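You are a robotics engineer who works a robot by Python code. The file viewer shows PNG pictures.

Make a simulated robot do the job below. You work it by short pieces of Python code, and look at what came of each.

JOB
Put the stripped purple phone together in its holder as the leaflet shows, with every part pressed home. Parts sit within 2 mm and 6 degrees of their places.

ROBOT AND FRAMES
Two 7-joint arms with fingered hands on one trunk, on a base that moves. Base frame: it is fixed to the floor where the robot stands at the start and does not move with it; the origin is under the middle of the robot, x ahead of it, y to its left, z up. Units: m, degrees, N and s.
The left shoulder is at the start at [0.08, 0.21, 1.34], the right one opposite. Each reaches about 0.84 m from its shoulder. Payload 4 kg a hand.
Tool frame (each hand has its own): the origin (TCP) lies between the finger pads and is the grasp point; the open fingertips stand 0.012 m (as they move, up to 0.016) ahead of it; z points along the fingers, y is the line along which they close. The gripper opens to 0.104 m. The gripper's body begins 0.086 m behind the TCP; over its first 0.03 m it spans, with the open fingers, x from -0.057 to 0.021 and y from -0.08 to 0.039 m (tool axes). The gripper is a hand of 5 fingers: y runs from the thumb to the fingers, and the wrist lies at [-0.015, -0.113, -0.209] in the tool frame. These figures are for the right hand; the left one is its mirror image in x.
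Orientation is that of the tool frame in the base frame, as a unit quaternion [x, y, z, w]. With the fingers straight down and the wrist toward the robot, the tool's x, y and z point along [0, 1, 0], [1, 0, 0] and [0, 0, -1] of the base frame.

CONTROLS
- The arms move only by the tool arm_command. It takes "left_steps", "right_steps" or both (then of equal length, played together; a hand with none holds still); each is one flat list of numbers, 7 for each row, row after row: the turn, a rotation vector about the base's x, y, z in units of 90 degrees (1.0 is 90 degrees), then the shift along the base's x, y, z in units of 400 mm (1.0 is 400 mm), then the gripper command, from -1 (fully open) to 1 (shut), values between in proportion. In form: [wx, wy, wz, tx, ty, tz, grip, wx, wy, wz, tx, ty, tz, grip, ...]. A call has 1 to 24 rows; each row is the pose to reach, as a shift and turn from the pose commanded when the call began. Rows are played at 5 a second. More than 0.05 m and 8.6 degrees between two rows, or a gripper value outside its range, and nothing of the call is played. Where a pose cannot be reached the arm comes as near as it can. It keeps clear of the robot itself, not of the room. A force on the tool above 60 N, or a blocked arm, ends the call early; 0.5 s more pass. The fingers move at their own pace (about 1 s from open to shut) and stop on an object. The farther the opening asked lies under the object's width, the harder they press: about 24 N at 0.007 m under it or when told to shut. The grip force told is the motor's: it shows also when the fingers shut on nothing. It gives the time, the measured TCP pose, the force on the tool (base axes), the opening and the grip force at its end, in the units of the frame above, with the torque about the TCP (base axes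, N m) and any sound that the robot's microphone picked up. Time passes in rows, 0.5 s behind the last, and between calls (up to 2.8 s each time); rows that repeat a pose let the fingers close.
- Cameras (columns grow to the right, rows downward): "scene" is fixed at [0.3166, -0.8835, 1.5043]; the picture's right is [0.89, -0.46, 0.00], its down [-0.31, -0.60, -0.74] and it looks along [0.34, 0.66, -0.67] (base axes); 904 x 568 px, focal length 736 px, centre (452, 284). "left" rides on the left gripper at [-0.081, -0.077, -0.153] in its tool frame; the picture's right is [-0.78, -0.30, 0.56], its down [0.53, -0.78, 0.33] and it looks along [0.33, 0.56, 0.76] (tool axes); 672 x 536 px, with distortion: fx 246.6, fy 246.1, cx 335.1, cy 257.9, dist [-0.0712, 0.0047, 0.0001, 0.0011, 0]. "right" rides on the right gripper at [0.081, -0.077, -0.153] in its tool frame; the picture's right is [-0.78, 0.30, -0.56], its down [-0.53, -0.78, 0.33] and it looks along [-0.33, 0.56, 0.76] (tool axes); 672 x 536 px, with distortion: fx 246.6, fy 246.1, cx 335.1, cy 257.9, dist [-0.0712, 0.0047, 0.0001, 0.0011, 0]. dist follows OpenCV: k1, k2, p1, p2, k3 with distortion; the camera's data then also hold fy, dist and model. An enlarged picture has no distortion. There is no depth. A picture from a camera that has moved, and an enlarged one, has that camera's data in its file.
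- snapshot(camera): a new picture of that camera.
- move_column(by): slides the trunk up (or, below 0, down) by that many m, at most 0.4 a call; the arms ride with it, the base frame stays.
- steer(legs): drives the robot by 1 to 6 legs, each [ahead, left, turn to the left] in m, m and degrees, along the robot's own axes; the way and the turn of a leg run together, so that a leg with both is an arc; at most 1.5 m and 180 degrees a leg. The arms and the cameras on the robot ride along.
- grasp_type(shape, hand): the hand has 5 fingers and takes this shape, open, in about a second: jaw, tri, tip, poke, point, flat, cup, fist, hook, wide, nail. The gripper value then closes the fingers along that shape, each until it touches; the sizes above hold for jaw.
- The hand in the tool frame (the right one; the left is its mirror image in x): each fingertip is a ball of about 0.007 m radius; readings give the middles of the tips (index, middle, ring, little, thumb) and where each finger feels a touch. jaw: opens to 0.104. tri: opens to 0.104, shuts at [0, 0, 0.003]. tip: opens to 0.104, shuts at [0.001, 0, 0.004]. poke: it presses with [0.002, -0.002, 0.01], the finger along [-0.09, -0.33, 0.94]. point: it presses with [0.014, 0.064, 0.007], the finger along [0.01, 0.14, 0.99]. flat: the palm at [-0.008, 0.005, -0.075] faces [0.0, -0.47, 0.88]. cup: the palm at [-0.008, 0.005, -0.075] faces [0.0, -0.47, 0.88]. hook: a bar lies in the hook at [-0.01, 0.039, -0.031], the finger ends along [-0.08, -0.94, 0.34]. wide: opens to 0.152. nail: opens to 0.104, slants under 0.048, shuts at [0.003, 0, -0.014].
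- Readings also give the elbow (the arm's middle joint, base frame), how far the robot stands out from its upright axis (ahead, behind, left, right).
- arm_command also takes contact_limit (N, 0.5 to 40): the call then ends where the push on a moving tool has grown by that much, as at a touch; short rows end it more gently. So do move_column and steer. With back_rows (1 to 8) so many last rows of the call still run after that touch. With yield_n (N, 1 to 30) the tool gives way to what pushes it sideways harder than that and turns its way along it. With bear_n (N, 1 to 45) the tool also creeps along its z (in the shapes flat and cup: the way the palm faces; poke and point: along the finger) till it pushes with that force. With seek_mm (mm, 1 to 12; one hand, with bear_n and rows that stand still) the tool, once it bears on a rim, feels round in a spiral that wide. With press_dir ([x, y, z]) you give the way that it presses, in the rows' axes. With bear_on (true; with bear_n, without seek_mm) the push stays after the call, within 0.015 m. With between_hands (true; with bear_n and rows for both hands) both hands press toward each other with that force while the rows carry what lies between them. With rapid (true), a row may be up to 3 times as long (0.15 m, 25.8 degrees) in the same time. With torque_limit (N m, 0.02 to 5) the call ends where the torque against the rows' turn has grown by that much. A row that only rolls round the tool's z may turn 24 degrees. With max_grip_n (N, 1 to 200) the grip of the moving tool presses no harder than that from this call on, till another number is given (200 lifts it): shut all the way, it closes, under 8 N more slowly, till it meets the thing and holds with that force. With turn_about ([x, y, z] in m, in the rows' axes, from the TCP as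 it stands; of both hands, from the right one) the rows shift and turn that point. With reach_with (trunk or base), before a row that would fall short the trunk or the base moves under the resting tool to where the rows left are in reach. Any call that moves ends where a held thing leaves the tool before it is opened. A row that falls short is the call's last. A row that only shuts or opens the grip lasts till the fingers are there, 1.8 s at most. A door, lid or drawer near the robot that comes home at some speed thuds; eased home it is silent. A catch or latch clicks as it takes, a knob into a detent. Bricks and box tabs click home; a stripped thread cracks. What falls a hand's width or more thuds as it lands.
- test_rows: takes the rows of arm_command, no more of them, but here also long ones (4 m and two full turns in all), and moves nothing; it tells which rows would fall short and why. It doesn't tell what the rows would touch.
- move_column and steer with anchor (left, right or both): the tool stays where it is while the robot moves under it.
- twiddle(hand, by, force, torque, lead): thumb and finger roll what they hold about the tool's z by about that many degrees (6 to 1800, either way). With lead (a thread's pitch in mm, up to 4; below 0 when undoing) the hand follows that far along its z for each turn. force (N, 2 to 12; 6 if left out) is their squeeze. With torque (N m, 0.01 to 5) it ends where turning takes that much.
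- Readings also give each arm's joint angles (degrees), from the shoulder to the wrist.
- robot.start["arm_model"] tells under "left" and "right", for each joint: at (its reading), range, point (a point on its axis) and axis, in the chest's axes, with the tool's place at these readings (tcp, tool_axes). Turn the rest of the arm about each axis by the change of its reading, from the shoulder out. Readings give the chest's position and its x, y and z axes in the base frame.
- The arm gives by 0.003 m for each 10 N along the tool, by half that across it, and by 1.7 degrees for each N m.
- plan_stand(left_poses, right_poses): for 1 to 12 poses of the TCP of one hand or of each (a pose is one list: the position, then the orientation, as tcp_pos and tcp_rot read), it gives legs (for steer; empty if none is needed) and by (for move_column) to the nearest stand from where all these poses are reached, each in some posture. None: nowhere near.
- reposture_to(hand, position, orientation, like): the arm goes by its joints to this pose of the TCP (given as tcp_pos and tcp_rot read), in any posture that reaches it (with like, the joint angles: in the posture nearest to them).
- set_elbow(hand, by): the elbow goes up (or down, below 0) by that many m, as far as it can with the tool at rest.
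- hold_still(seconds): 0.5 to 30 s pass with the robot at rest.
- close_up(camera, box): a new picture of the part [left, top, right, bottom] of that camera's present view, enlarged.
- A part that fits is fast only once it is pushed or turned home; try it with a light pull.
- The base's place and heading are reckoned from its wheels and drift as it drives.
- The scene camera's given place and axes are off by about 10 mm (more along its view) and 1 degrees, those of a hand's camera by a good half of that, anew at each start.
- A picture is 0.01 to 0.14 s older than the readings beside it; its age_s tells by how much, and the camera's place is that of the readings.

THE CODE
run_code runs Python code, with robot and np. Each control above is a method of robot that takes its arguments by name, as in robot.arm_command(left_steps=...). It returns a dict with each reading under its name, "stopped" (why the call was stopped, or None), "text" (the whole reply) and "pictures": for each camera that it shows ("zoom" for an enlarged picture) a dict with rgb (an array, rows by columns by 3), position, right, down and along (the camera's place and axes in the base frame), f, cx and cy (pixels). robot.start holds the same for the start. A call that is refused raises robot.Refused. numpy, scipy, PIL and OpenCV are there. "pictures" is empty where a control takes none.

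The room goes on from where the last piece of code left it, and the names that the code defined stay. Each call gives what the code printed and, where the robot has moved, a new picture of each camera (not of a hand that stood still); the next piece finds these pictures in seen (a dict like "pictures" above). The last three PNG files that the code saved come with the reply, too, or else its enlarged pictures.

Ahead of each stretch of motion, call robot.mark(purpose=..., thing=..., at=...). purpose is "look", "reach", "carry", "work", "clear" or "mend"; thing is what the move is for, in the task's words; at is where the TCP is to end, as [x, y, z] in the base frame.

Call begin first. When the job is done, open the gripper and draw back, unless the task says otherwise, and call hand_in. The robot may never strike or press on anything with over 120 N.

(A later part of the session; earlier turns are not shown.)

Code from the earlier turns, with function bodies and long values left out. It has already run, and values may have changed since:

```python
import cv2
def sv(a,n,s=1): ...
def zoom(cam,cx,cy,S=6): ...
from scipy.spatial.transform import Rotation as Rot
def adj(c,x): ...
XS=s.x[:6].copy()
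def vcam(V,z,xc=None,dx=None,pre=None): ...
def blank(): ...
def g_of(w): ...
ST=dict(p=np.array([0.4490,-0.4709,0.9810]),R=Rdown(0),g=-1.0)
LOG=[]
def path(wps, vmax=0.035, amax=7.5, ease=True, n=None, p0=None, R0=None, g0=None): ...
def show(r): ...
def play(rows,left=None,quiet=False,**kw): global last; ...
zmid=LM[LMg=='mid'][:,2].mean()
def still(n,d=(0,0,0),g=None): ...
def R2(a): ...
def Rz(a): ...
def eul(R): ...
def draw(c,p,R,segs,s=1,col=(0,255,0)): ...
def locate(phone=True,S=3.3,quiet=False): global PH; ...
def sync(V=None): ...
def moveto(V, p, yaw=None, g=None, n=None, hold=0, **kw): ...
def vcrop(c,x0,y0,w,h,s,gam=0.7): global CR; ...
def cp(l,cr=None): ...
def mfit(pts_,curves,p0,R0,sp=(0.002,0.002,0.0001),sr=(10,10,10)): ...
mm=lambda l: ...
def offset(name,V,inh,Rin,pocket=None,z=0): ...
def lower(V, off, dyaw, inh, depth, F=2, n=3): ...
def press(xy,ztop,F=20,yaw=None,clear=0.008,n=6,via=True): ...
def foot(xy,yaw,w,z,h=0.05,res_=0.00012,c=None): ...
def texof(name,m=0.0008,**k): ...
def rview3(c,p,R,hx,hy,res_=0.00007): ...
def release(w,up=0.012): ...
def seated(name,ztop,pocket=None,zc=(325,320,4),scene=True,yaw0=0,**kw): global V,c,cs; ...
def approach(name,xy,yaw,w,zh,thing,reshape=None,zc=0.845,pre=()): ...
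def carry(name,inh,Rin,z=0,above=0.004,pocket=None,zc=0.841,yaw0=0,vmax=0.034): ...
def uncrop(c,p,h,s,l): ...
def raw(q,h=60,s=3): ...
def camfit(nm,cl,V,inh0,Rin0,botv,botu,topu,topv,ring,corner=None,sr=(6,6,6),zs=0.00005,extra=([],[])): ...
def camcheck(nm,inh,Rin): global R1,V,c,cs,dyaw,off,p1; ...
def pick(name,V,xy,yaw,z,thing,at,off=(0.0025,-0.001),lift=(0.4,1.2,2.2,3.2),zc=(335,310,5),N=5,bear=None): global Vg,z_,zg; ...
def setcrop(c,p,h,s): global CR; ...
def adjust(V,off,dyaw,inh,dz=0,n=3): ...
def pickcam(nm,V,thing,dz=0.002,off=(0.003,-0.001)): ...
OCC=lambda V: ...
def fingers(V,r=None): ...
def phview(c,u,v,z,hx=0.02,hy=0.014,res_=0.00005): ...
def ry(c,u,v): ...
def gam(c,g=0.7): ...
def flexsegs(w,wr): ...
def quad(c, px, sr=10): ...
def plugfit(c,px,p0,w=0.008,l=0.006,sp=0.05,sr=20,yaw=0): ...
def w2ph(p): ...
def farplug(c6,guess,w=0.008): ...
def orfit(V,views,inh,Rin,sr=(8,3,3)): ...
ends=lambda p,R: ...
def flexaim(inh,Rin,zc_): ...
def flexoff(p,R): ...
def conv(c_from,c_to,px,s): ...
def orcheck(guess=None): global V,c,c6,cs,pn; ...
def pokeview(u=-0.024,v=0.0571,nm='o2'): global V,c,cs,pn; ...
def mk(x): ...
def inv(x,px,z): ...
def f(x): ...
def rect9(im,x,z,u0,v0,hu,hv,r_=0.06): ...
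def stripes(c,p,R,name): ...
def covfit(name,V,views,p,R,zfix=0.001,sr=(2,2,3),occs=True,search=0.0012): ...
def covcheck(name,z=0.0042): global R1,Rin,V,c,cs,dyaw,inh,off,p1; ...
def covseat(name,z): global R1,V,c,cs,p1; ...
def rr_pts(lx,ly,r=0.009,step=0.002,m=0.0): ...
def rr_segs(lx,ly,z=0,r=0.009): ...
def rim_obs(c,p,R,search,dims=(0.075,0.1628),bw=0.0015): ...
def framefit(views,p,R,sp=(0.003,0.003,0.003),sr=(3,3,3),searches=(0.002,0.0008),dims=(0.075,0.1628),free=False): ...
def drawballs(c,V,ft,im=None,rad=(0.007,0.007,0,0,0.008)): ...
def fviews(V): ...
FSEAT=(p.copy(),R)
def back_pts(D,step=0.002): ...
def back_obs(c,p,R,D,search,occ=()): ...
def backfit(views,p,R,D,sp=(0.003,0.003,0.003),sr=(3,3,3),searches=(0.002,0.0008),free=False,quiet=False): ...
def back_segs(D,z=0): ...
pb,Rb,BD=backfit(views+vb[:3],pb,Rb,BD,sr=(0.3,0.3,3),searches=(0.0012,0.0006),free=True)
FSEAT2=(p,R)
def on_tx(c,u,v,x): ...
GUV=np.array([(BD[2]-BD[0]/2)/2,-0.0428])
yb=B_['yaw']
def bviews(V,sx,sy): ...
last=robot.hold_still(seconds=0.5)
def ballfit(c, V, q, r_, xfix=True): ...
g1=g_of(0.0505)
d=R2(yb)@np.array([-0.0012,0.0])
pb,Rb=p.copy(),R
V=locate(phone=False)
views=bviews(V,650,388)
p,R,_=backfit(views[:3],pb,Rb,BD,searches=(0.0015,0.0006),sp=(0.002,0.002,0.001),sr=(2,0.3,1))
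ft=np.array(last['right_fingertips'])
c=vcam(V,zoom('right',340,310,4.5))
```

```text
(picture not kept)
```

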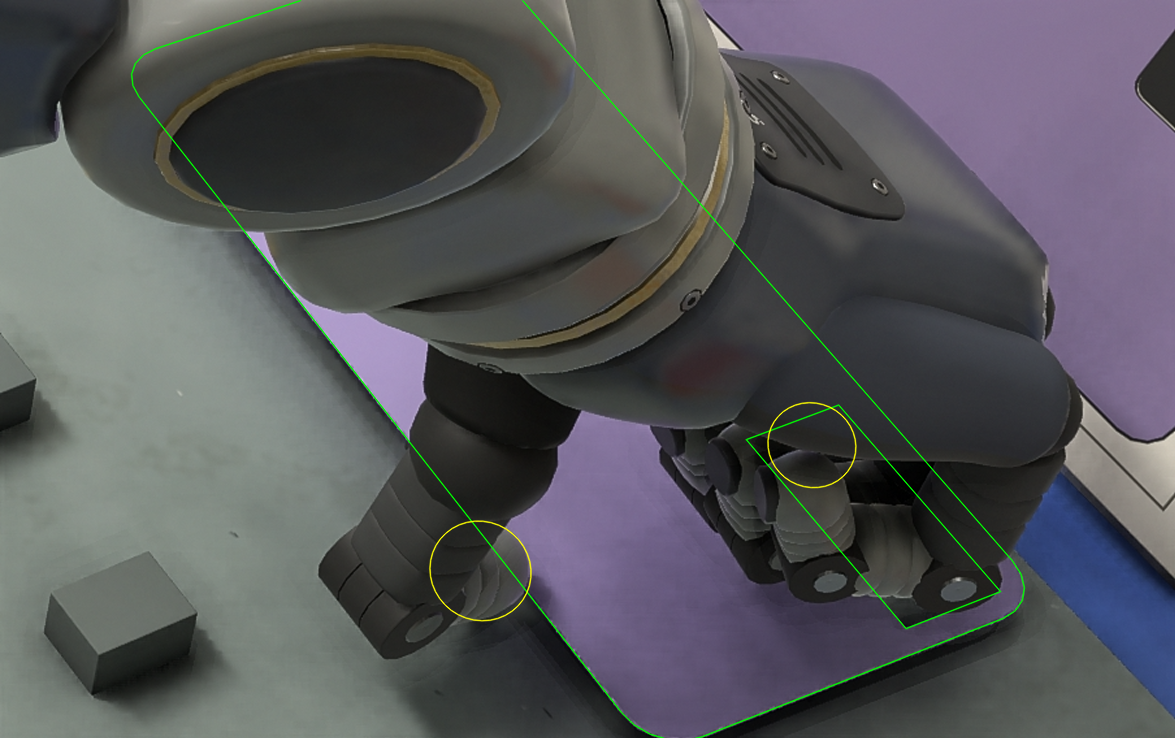

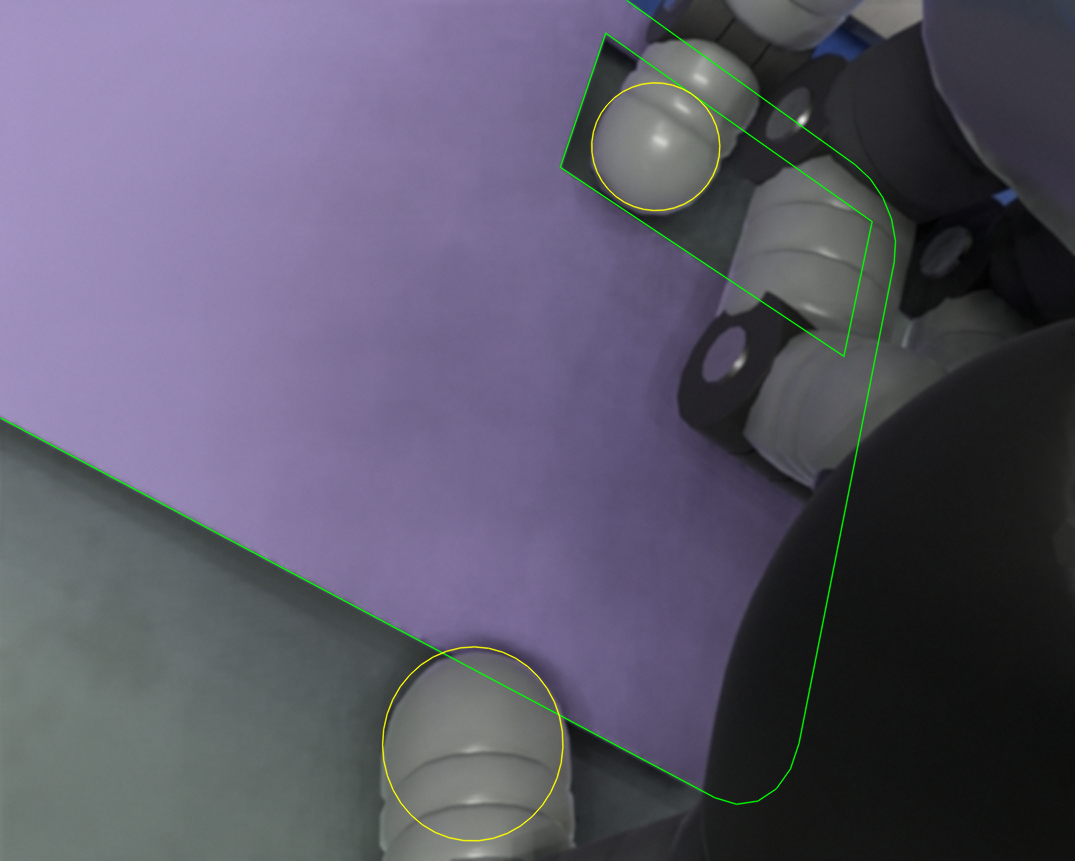

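```python
sync(V)
g1=ST['g'];g2=g_of(0.047)
r=play([[0,0,0,0,0,-0.0012,g1],[0,0,0,0,0,-0.0018,g2],[0,0,0,0,0,-0.0018,g2]])
V=locate(phone=False);blank()
views=bviews(V,650,388)
p,R,_=backfit(views[:3],pb,Rb,BD,searches=(0.0025,0.001,0.0006),sp=(0.002,0.002,0.002),sr=(4,1,2))
ft=np.array(last['right_fingertips'])
print('tips in plate',[np.round(R.inv().apply(V['p']+V['R'].apply(ft[i])-p)*1000,1) for i in(0,4)],'G in tool',V['R'].inv().apply(p+R.apply([*GUV,0])-V['p']))
sv(drawballs(views[3],V,ft,draw(views[3],p,R,back_segs(BD),1.3),rad=(0.007,0,0,0,0.008)),'a.png')
c=vcam(V,zoom('right',340,310,4.5));sv(drawballs(c,V,ft,draw(c,p,R,back_segs(BD),1.6),rad=(0.007,0,0,0,0.008)),'b.png')
```

```text
stop: None | t 368.4 pos [0.7897, -0.4951, 0.8008] cmd [ 0.79   -0.4973  0.802 ] yaw -3.9 F [-0.6, 0.7, -0.2] w 0.0493 gf 5.1 tips [0.0014, 0.0286, -0.0127] [0.001, -0.0298, -0.0136]
   > right_touch: [[-0.003, 0.0261, -0.0062], -, -, -, [-0.0003, -0.0264, -0.0069]]
   > right joints allow a turn about the tool's z of: [80.0, -30.0]
fit [(12, 0.19)] tool [ 0.7895 -0.4971  0.8013] yaw -3.68 z [ 0.0002 -0.0007] | phone [-0.08  0.13 -0.03]
back [(108, 0.08), (48, 0.14), (26, 0.15)] D [ 77.07 164.93  13.78  32.7  -77.87 -34.96] [ 0.8052 -0.4542  0.8135] [-5.83 -0.03  6.22]
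tips in plate [array([ 17.2, -41.5,   5.1]), array([-41.1, -44. ,   5.7])] G in tool [ 0.0017 -0.0011 -0.0078]
at 368 s; pictures: scene, z.png, a.png, b.png
```

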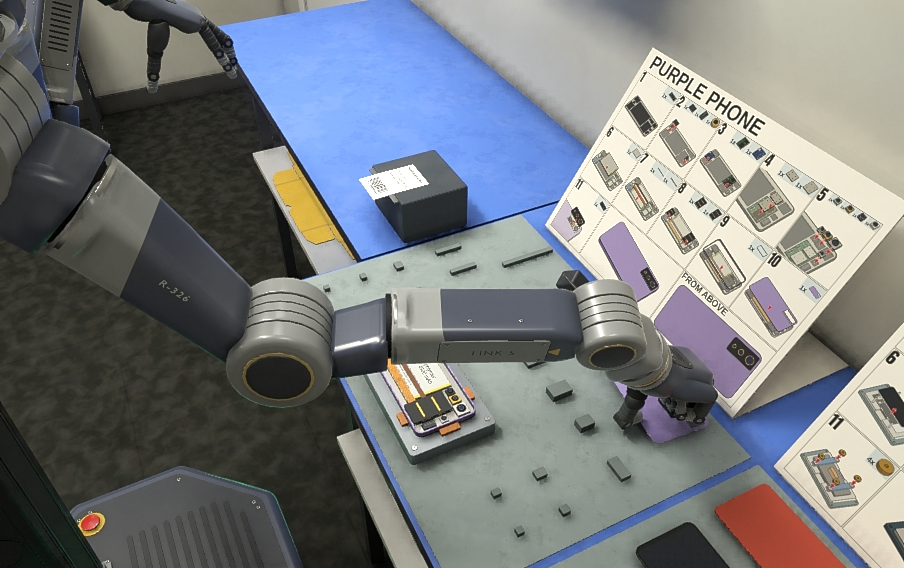

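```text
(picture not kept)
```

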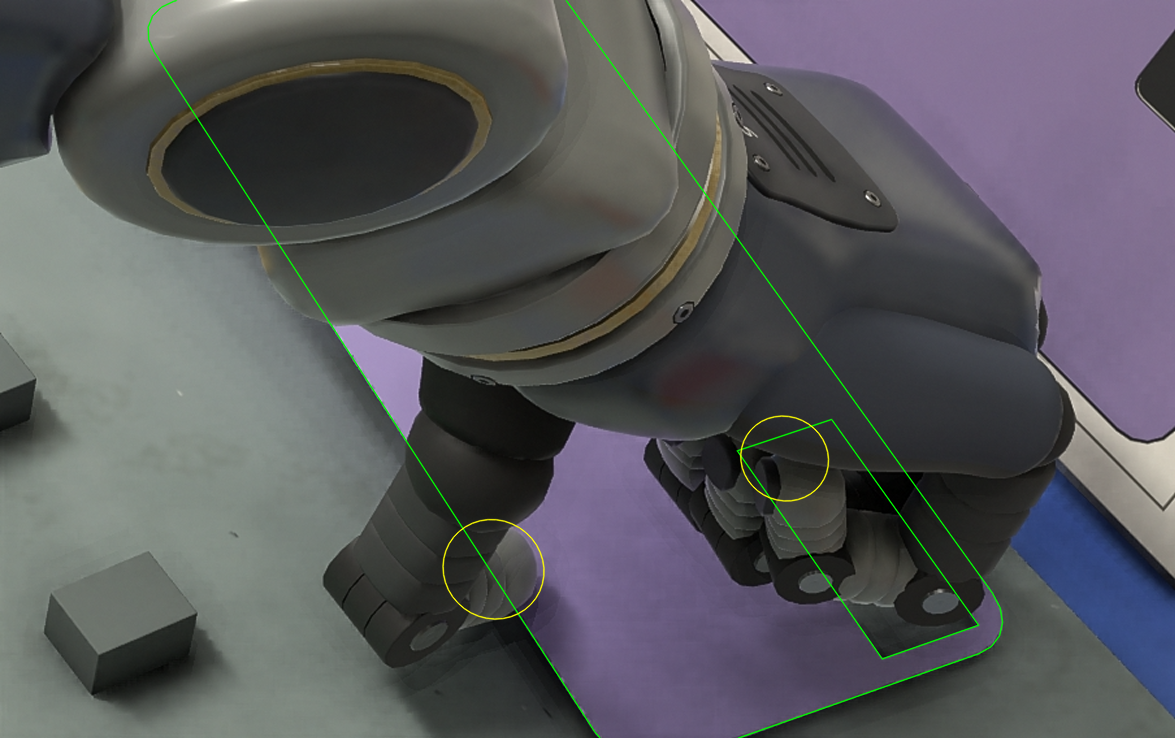

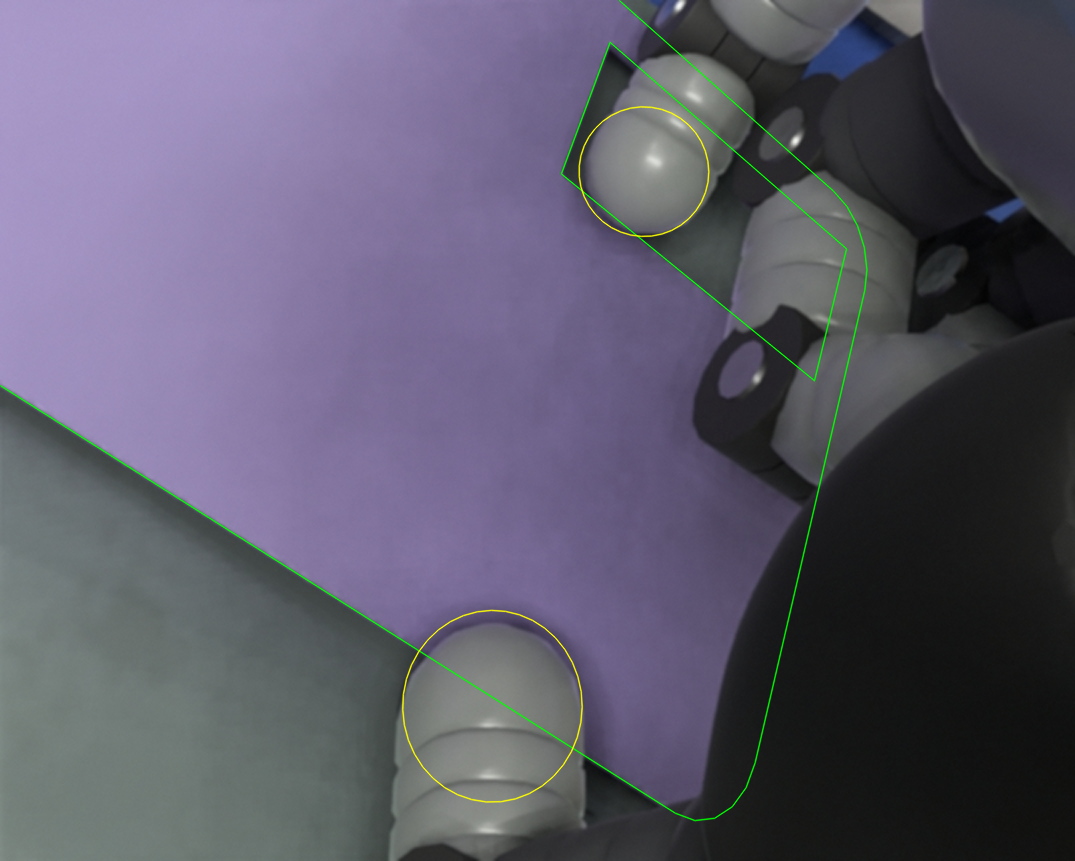

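```python
sync(V)
robot.mark(purpose='carry',thing='back',at=[0.5435,-0.3725,0.8225])
g2=ST['g']
r=play([[0,0,0,0,0,z_,g2] for z_ in(0.002,0.005,0.009,0.012)])
def bfit(V,inh,Rin,sx,sy,searches=(0.003,0.0012,0.0006),tries=(0,)):
    views=bviews(V,sx,sy);best=None
    for t_ in tries:
        Rq=V['R']*Rin*Rot.from_euler('x',t_,degrees=True);Gw=V['p']+V['R'].apply(inh)+(V['R']*Rin).apply([*GUV,0]);pq=Gw-Rq.apply([*GUV,0])
        n=sum(len(back_obs(c,pq,Rq,BD,0.0015)) for c in views[:3])
        if best is None or n>best[0]: best=(n,pq,Rq,t_)
    p,R,_=backfit(views,best[1],best[2],BD,searches=searches,sp=(0.003,0.003,0.003),sr=(4,2,3))
    print('try',best[3],'G in tool',V['R'].inv().apply(p+R.apply([*GUV,0])-V['p']))
    return views,p,R,V['R'].inv().apply(p-V['p']),V['R'].inv()*R
inh=V['R'].inv().apply(p-V['p']);Rin=V['R'].inv()*R
V=locate(phone=False);blank()
views,p,R,inh,Rin=bfit(V,inh,Rin,650,385,tries=np.arange(-14,3,1.0))
ft=np.array(last['right_fingertips'])
sv(draw(views[3],p,R,back_segs(BD),1.3),'a.png')
c=vcam(V,zoom('right',280,280,2.3));sv(draw(c,p,R,back_segs(BD),1.6),'b.png')
```

```text
stop: None | t 369.7 pos [0.7893, -0.4975, 0.8142] cmd [ 0.7895 -0.4971  0.8133] yaw -3.9 F [-0.1, -0.2, -0.5] w 0.0498 gf 4.8 tips [0.0014, 0.0286, -0.0127] [-0.0003, -0.0295, -0.013]
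   > right_touch: [[-0.0039, 0.026, -0.006], -, -, -, [0.0034, -0.0263, -0.0056]]
   > right joints allow a turn about the tool's z of: [80.0, -40.0]
fit [(20, 0.17)] tool [ 0.789  -0.4976  0.8133] yaw -3.67 z [-0.0011 -0.0009] | phone [-0.08  0.13 -0.03]
back [(110, 0.15), (47, 0.32), (26, 0.12), (15, 0.67)] D [ 77.07 164.93  13.78  32.7  -77.87 -34.96] [ 0.8047 -0.4546  0.8239] [-5.73 -0.14  4.39]
try -2.0 G in tool [ 0.0018 -0.001  -0.0075]
at 370 s; pictures: scene, right, z.png, a.png, b.png
```

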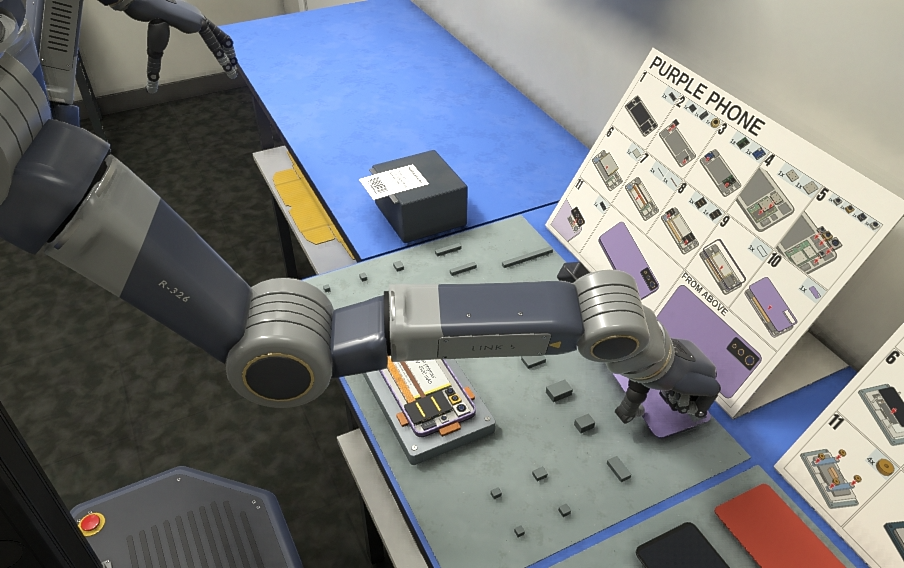

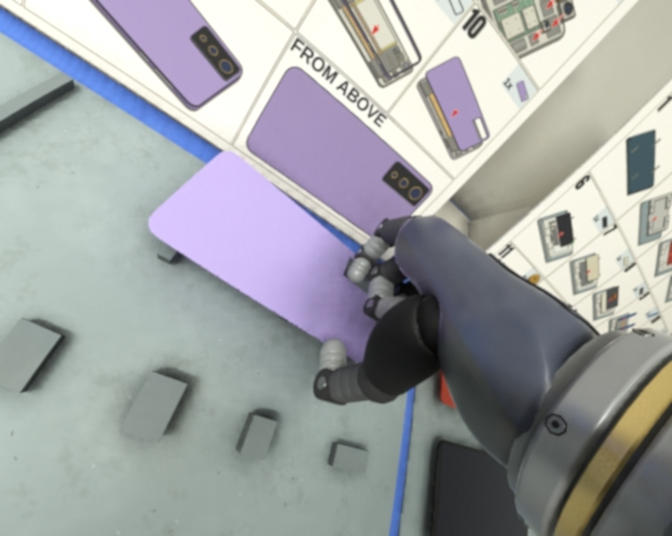

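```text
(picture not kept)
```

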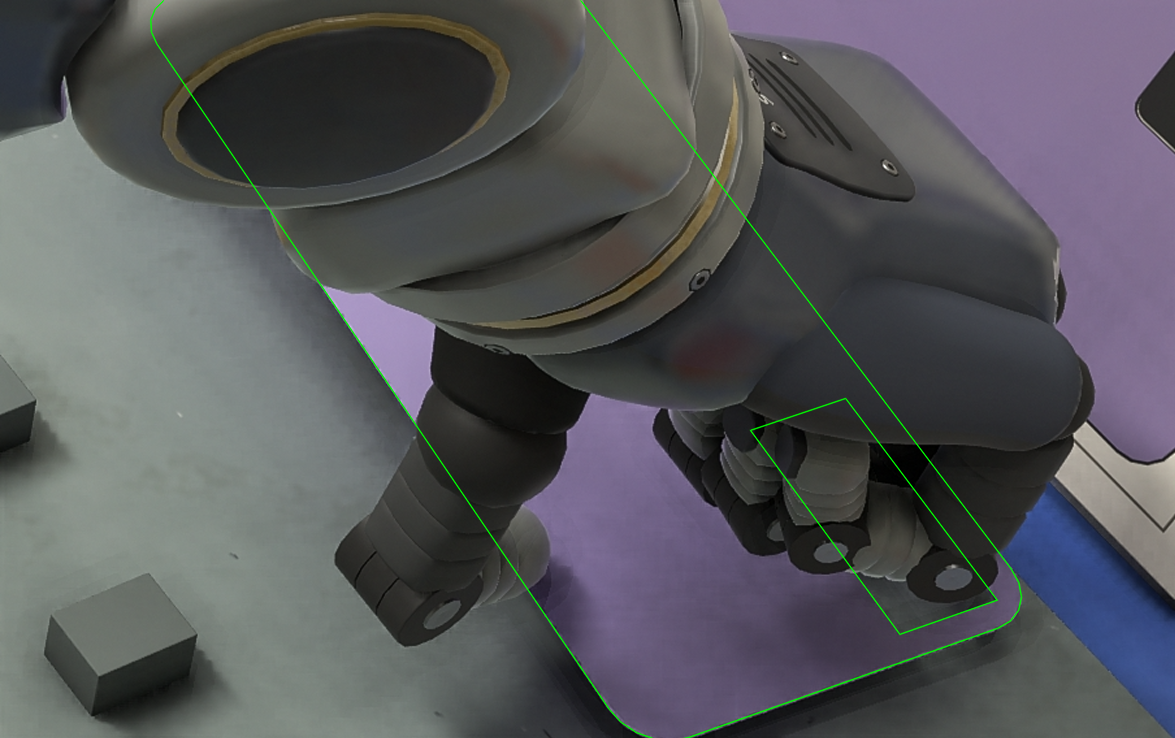

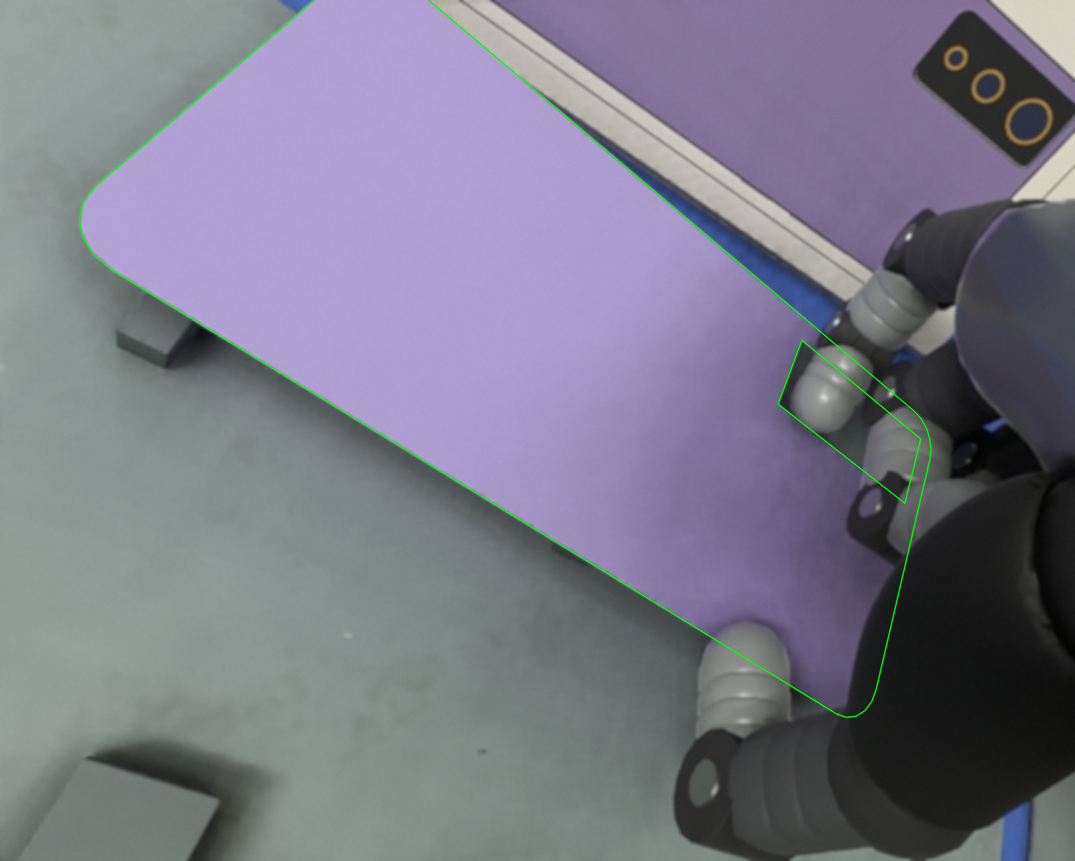

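```python
for k in range(2):
    last=robot.hold_still(seconds=1.0);show(last)
    V=locate(phone=False)
    views,p,R,inh,Rin=bfit(V,inh,Rin,650,385,tries=np.arange(-8,3,1.0))
blank()
c=vcam(V,zoom('right',280,280,2.3));sv(draw(c,p,R,back_segs(BD),1.4),'b.png')
for i,(p_,R_,g_,r_) in enumerate(LOG):
    if r_.get('right_shape')=='nail' and r_.get('right_touch') and g_>0.9 and i>100:
        t_=r_['right_touch'];ft=np.array(r_['right_fingertips'])*1000
        print(i,round(r_['right_gripper_width']*1000,1),ft[0],ft[4],t_[0],t_[4])
```

```text
stop: None | t 370.7 pos [0.7896, -0.4975, 0.8144] cmd [ 0.7895 -0.4971  0.8133] yaw -3.9 F [-1.4, -0.4, -0.2] w 0.0463 gf 5.1 tips [0.0013, 0.0293, -0.013] [0.0012, -0.03, -0.0135]
   > right_mean force: [-0.23, -0.2, -0.17]
   > right_touch: [[-0.0041, 0.0253, -0.0057], -, -, -, [0.0043, -0.0266, -0.0068]]
fit [(20, 0.23)] tool [ 0.7894 -0.4976  0.8136] yaw -3.67 z [-0.0015  0.    ] | phone [-0.08  0.13 -0.03]
back [(108, 0.13), (47, 0.26), (27, 0.15), (13, 0.55)] D [ 77.07 164.93  13.78  32.7  -77.87 -34.96] [ 0.806  -0.4545  0.8251] [-6.7   0.2   5.42]
try 2.0 G in tool [ 0.0022 -0.0009 -0.0078]
stop: None | t 371.7 pos [0.7896, -0.4975, 0.8144] cmd [ 0.7895 -0.4971  0.8133] yaw -3.9 F [0.2, 0.0, -0.1] w 0.0451 gf 0.5 tips [0.0011, 0.0295, -0.0141] [0.0008, -0.0302, -0.0153]
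   > right_mean force: [0.21, -0.1, -0.37]
   > right_touch: [[-0.0021, 0.0263, -0.0083], -, -, -, [0.0029, -0.0268, -0.0084]]
fit [(20, 0.2)] tool [ 0.7893 -0.4976  0.8136] yaw -3.68 z [-0.001  -0.0003] | phone [-0.08  0.13 -0.03]
back [(100, 0.09), (49, 0.25), (26, 0.1), (11, 0.37)] D [ 77.07 164.93  13.78  32.7  -77.87 -34.96] [ 0.8058 -0.4544  0.828 ] [-6.61 -0.01  7.34]
try 2.0 G in tool [ 0.0024 -0.0009 -0.0092]
119 2.9 [  4.    7.7 -14.1] [  3.5 -10.1 -15. ] [0.0022, 0.0026, -0.0077] [0.0024, -0.0054, -0.0076]
120 2.9 [  4.    7.7 -14.1] [  3.5 -10.1 -15. ] [0.0025, 0.0035, -0.008] [0.0018, -0.0058, -0.0079]
121 2.3 [  3.3   7.9 -13.1] [  3.5 -10.1 -15. ] [0.0022, 0.0028, -0.0077] [0.0019, -0.0045, -0.0071]
122 2.7 [  4.5   7.  -14.4] [  3.  -10.8 -15. ] [0.0008, 0.0014, -0.008] [0.0021, -0.0055, -0.0078]
123 2.7 [  4.5   7.  -14.4] [  3.  -10.8 -15. ] [0.0013, 0.0016, -0.008] [0.002, -0.0062, -0.008]
124 2.7 [  4.5   7.  -14.4] [  3.  -10.8 -15. ] [0.0008, 0.0021, -0.0082] [0.0021, -0.0062, -0.0085]
125 3.8 [  4.5   7.  -14.4] [  3.  -10.8 -15. ] [0.0014, 0.0017, -0.0083] [0.0021, -0.0065, -0.0079]
131 2.8 [  4.7   5.8 -13.9] [  2.4 -11.2 -16.5] [0.0021, 0.0005, -0.0096] [0.0042, -0.0076, -0.0084]
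132 0.0 [  4.1   4.9 -14. ] [  2.8  -9.2 -14.9] [0.0027, 0.0, -0.0087] [0.005, -0.0072, -0.0079]
133 0.0 [  4.1   4.9 -14. ] [  2.8  -9.2 -14.9] [0.002, -0.0001, -0.0099] [0.0054, -0.0074, -0.0088]
134 0.0 [  4.1   4.9 -14. ] [  2.8  -9.2 -14.9] [0.0021, -0.0005, -0.0092] [0.0052, -0.0077, -0.0081]
135 0.0 [  3.6   4.4 -13.9] [  2.8  -9.2 -14.9] [0.0031, 0.001, -0.0086] [0.0052, -0.0075, -0.0089]
137 16.4 [  2.   15.3 -14.3] [  2.9 -14.2 -16. ] None [0.0034, -0.0133, -0.0087]
138 16.4 [  2.   15.3 -14.3] [  2.9 -14.2 -16. ] None [0.0034, -0.0137, -0.0092]
139 9.3 [  3.9  11.7 -13.6] [  3.1 -10.7 -15.2] [-0.0014, 0.0059, -0.0063] None
143 5.8 [  4.1   8.6 -12.6] [  3.3 -12.4 -14.8] [0.0021, 0.0039, -0.0072] [0.0004, -0.0076, -0.009]
144 5.3 [  4.1   8.6 -12.6] [  3.3 -12.4 -14.8] [0.0013, 0.0036, -0.0078] [0.0006, -0.0061, -0.0083]
145 5.3 [  4.1   8.6 -12.6] [  3.3 -12.4 -14.8] [0.0011, 0.0038, -0.0079] [0.0004, -0.0068, -0.0081]
146 4.9 [  4.1   8.6 -12.6] [  2.3 -11.9 -15.2] [0.0006, 0.0044, -0.0084] [0.0016, -0.0074, -0.008]
147 4.9 [  4.1   8.6 -12.6] [  2.3 -11.9 -15.2] [0.001, 0.0032, -0.0072] [0.0012, -0.0064, -0.0081]
148 4.6 [  4.1   8.6 -12.6] [  2.3 -11.9 -15.2] [0.0023, 0.0038, -0.007] [0.0016, -0.0069, -0.0085]
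149 5.1 [  4.4   7.4 -14.6] [  2.1 -12.7 -14.7] [0.0029, 0.006, -0.0072] [0.0012, -0.0079, -0.0081]
164 42.8 [  1.1  28.8 -13.9] [  1.2 -29.2 -14.8] [-0.0023, 0.026, -0.0081] [-0.0009, -0.0237, -0.008]
165 42.3 [  1.9  29.  -13.9] [  1.2 -29.2 -14.8] [-0.0023, 0.0251, -0.0074] [-0.0018, -0.024, -0.0075]
166 42.3 [  1.9  29.  -13.9] [  1.2 -29.2 -14.8] [-0.0035, 0.0253, -0.0072] [-0.002, -0.0243, -0.0074]
167 42.7 [  1.9  29.  -13.9] [  1.3 -28.6 -14.3] [-0.0021, 0.0263, -0.0072] [-0.002, -0.024, -0.0075]
172 29.0 [  2.3  22.6 -13.7] [  2.  -23.9 -14.9] [-0.0039, 0.0163, -0.0081] [-0.002, -0.019, -0.0068]
173 29.0 [  2.3  22.6 -13.7] [  2.  -23.9 -14.9] [-0.002, 0.0177, -0.0085] [-0.0018, -0.0179, -0.0073]
174 29.0 [  2.3  22.6 -13.7] [  2.  -23.9 -14.9] [-0.0016, 0.0169, -0.0087] [-0.0017, -0.0175, -0.007]
175 29.5 [  1.9  22.8 -14.7] [  1.6 -23.1 -15.4] [-0.0024, 0.0173, -0.0082] [-0.002, -0.0174, -0.0074]
at 372 s; pictures: scene, right, z.png, b.png
```

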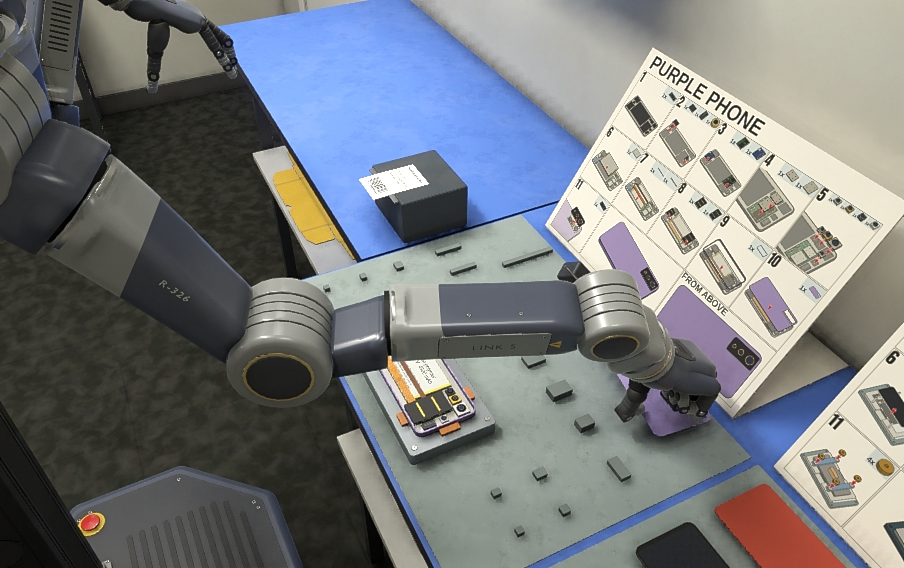

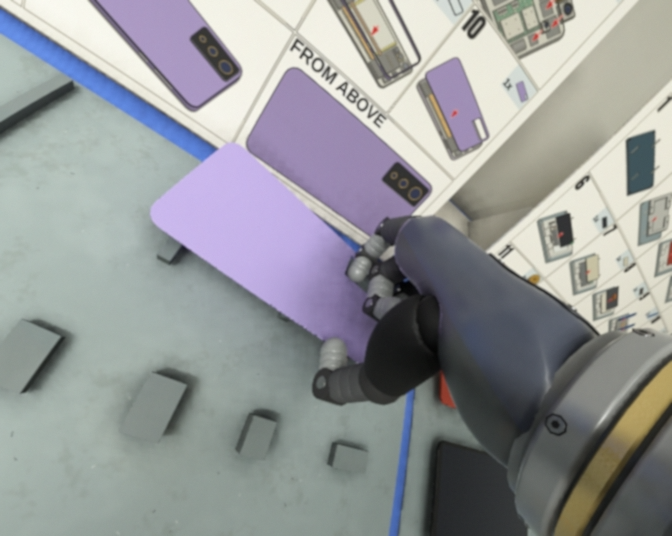

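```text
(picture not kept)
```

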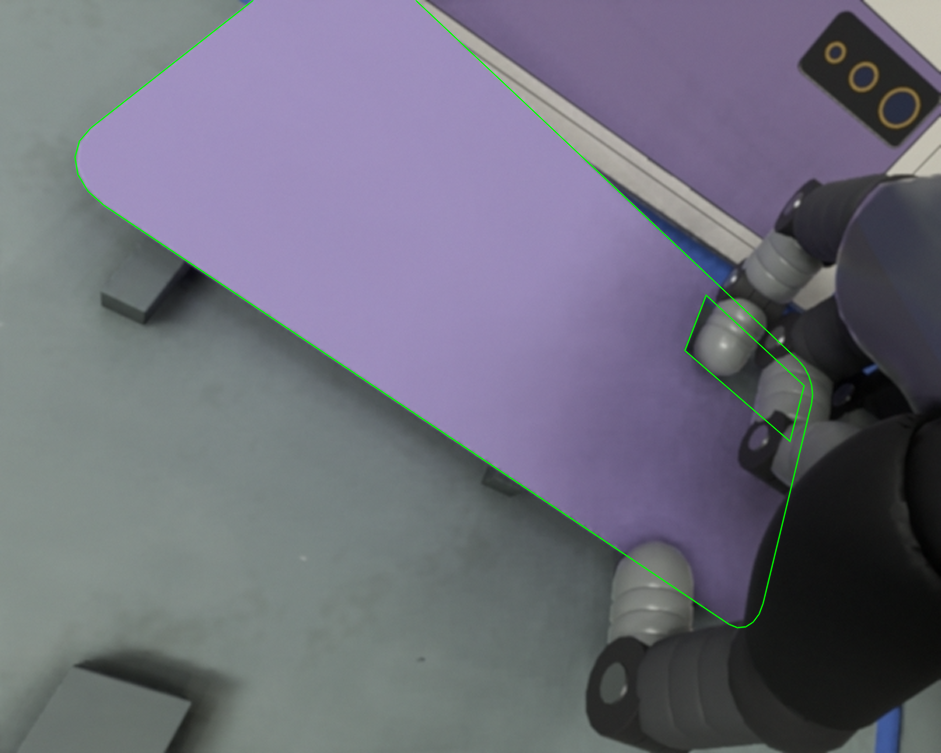

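```python
sync(V)
r=play(still(3,g=1),max_grip_n=3)
V=locate(phone=False)
views,p,R,inh,Rin=bfit(V,inh,Rin,650,385,tries=np.arange(-6,7,1.0))
ft=np.array(last['right_fingertips'])
print('tips in plate',[np.round(R.inv().apply(V['p']+V['R'].apply(ft[i])-p)*1000,1) for i in(0,4)])
blank()
c=vcam(V,zoom('right',280,280,2.3));sv(draw(c,p,R,back_segs(BD),1.4),'b.png')
c=adj(zoom('scene',634,410,22),XS);sv(draw(gam(c,0.6),p,R,back_segs(BD),1.3),'c.png')
```

```text
stop: None | t 372.6 pos [0.7896, -0.4975, 0.8144] cmd [ 0.7893 -0.4976  0.8136] yaw -3.9 F [-1.3, 0.5, -0.3] w 0.0439 gf 2.9 tips [0.0011, 0.0295, -0.0141] [0.0008, -0.0302, -0.0153]
   > right_mean force: [-0.13, 0.09, -0.02]
   > right_touch: [[-0.0038, 0.0254, -0.0071], -, -, -, [0.003, -0.0256, -0.008]]
   > right joints allow a turn about the tool's z of: [80.0, -40.0]
fit [(20, 0.17)] tool [ 0.7894 -0.4976  0.8136] yaw -3.67 z [-0.0014 -0.0002] | phone [-0.08  0.13 -0.03]
back [(104, 0.18), (44, 0.19), (26, 0.09), (12, 0.33)] D [ 77.07 164.93  13.78  32.7  -77.87 -34.96] [ 0.806  -0.4545  0.8263] [-6.54  0.43  5.93]
try -2.0 G in tool [ 0.0022 -0.0007 -0.0086]
tips in plate [array([ 17.7, -41.8,   5.9]), array([-41.9, -45. ,   6.4])]
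at 373 s; pictures: scene, z.png, b.png, c.png
```

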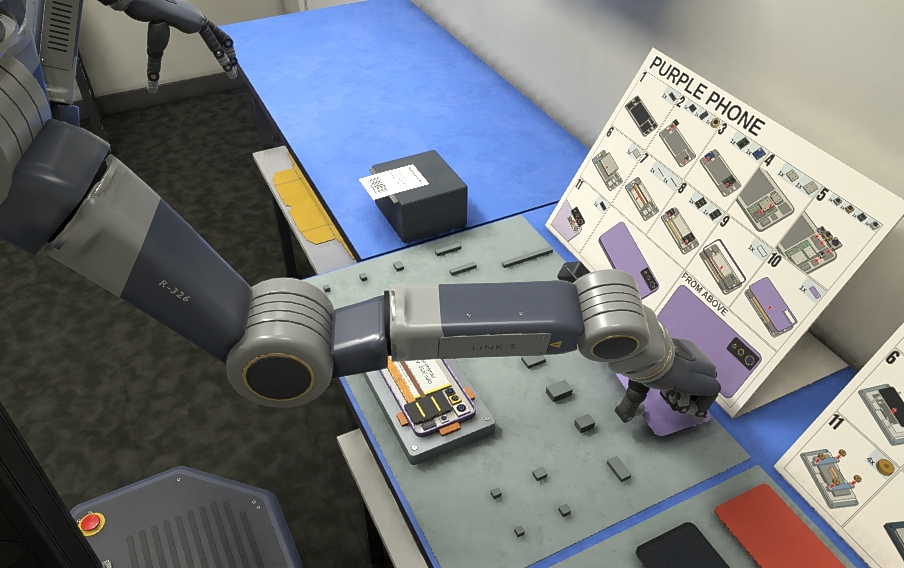

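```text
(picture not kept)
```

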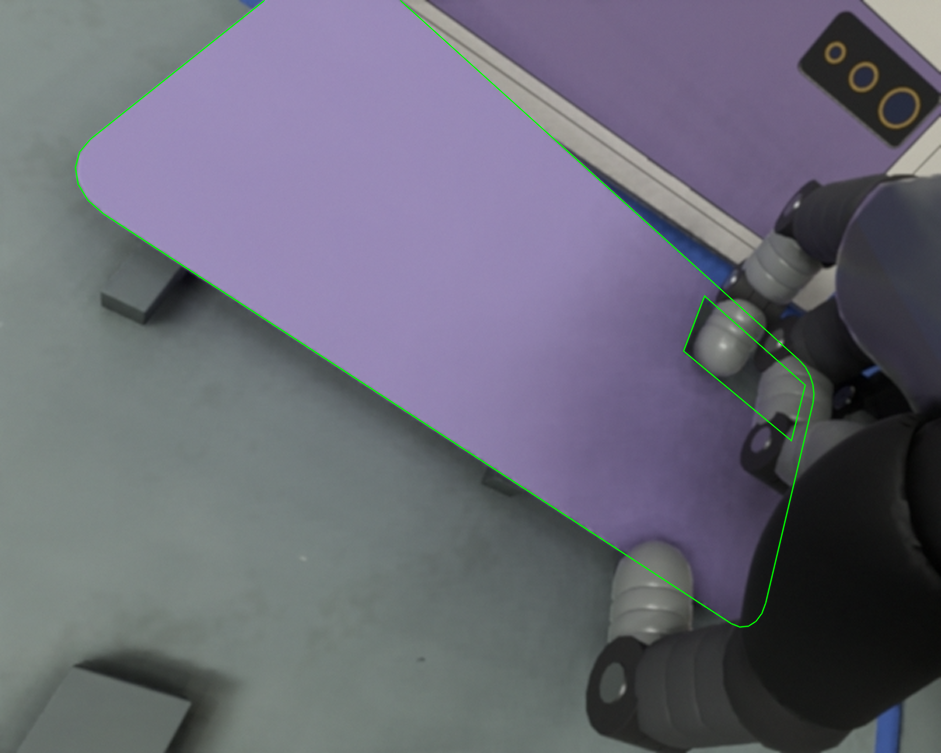

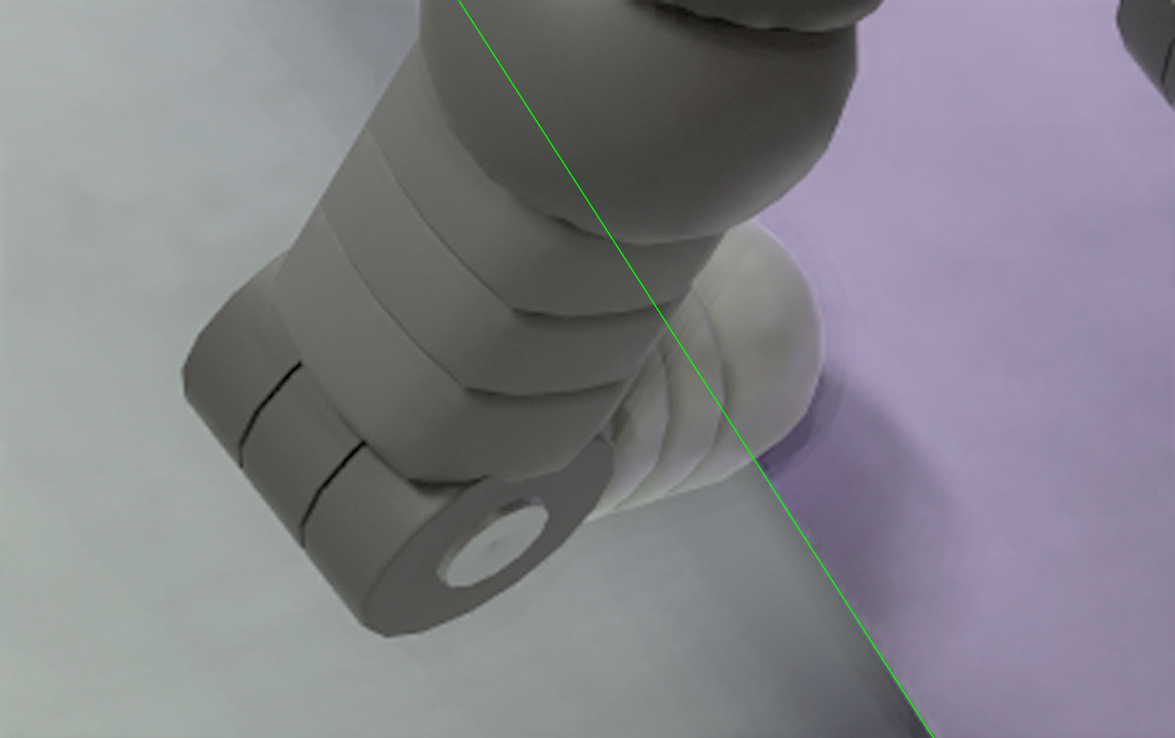

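```python
sync(V)
FC=(FSEAT[0]+FSEAT2[0])/2;FYAW=(eul(FSEAT[1])[0]+eul(FSEAT2[1])[0])/2;print(FC,FYAW)
Rt=Rz(FYAW)*Rin.inv()
pt=np.r_[FC[:2],zmid+0.00675+0.0085]-Rt.apply(inh);print(pt,np.degrees((Rt*V['R'].inv()).as_rotvec()))
dR=Rt*V['R'].inv();Rcmd=dR*ST['R']
half=Rot.from_rotvec(dR.as_rotvec()*0.6)*ST['R']
robot.mark(purpose='carry',thing='back',at=[float(pt[0]),float(pt[1]),float(pt[2]-0.008)])
d=pt[:2]-ST['p'][:2];d/=np.linalg.norm(d)
wps=[(np.r_[ST['p'][:2]+d*0.02,0.832],None,1),(np.r_[ST['p'][:2]+d*0.07,0.842],None,1),(np.r_[pt[:2]-d*0.08,0.844],half,1),(np.r_[pt[:2]-d*0.012,0.841],Rcmd,1),(pt,None,1)]
rows=path(wps,vmax=0.022);print(len(rows))
r=play(rows)
V=locate(phone=False);blank()
views,p,R,inh,Rin=bfit(V,inh,Rin,420,383,tries=np.arange(-6,7,1.0))
print('off',np.round((p-FC)*1000,2),'yaw',eul(R)[0]-FYAW)
sv(draw(views[3],p,R,back_segs(BD),1.4),'a.png')
c=vcam(V,zoom('right',275,270,2.4));sv(draw(c,p,R,back_segs(BD),1.6),'b.png')
```

```text
[ 0.5564 -0.3295  0.8294] -1.2149999999999999
[ 0.544  -0.3751  0.8317] [-5.9022 -0.6998  5.2997]
16
stop: stopped in row 8 (right hand): the held thing left the tool; the commanded pose is now the measured one | t 374.6 pos [0.6979, -0.4484, 0.8429] cmd [ 0.6979 -0.4484  0.8429] yaw -3.1 F [1.0, 0.4, -0.6] w 0.0335 gf 0.0 tips [0.0015, 0.0213, -0.0125] [0.0019, -0.0241, -0.0156]
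   > right joints allow a turn about the tool's z of: [140.0, -100.0]
   > stopped in row 8 (right hand): the held thing left the tool; the commanded pose is now the measured one
fit [(44, 0.62)] tool [ 0.6972 -0.45    0.8434] yaw -3.10 z [ 0.0007 -0.0174] | phone [-0.08  0.13 -0.03]
back [(33, 0.23), (47, 0.19), (19, 0.42)] D [ 77.07 164.93  13.78  32.7  -77.87 -34.96] [ 0.7141 -0.4056  0.8495] [ 1.84  2.92 11.88]
try -6.0 G in tool [0.0024 0.0058 0.0022]
off [157.72 -76.04  20.06] yaw 3.0549999999999997
at 376 s; pictures: scene, right, z.png, a.png, b.png
```

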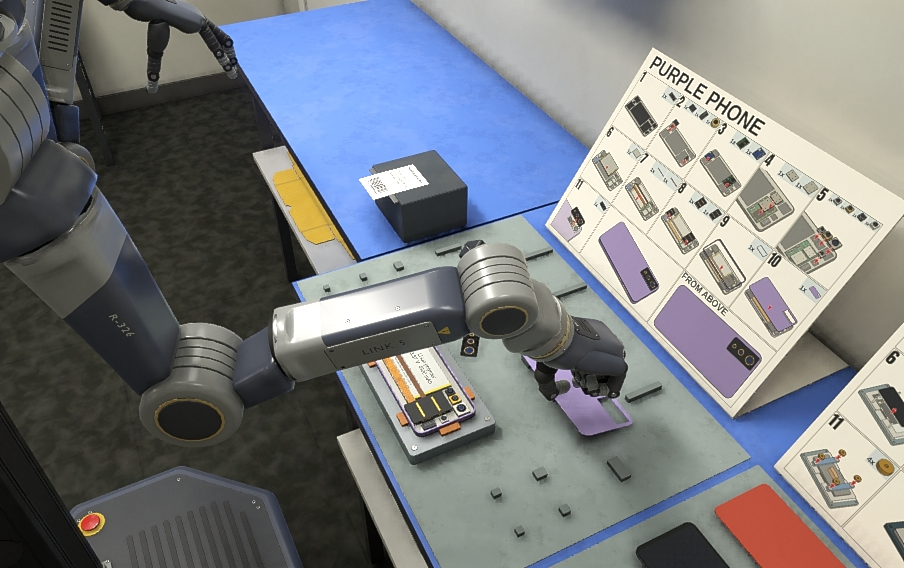

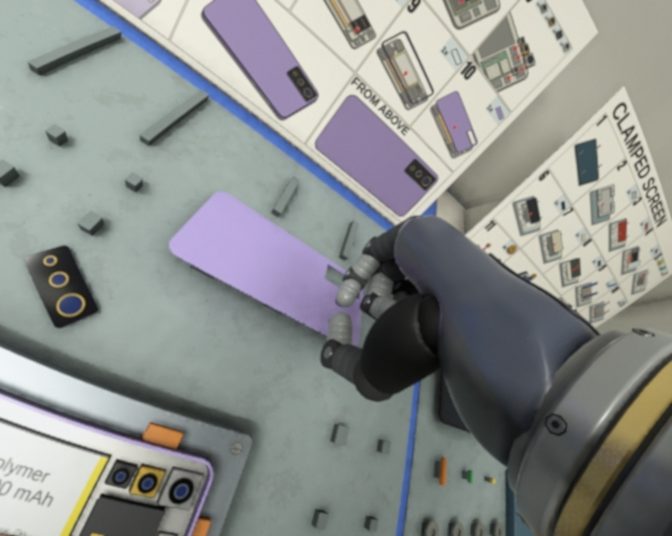

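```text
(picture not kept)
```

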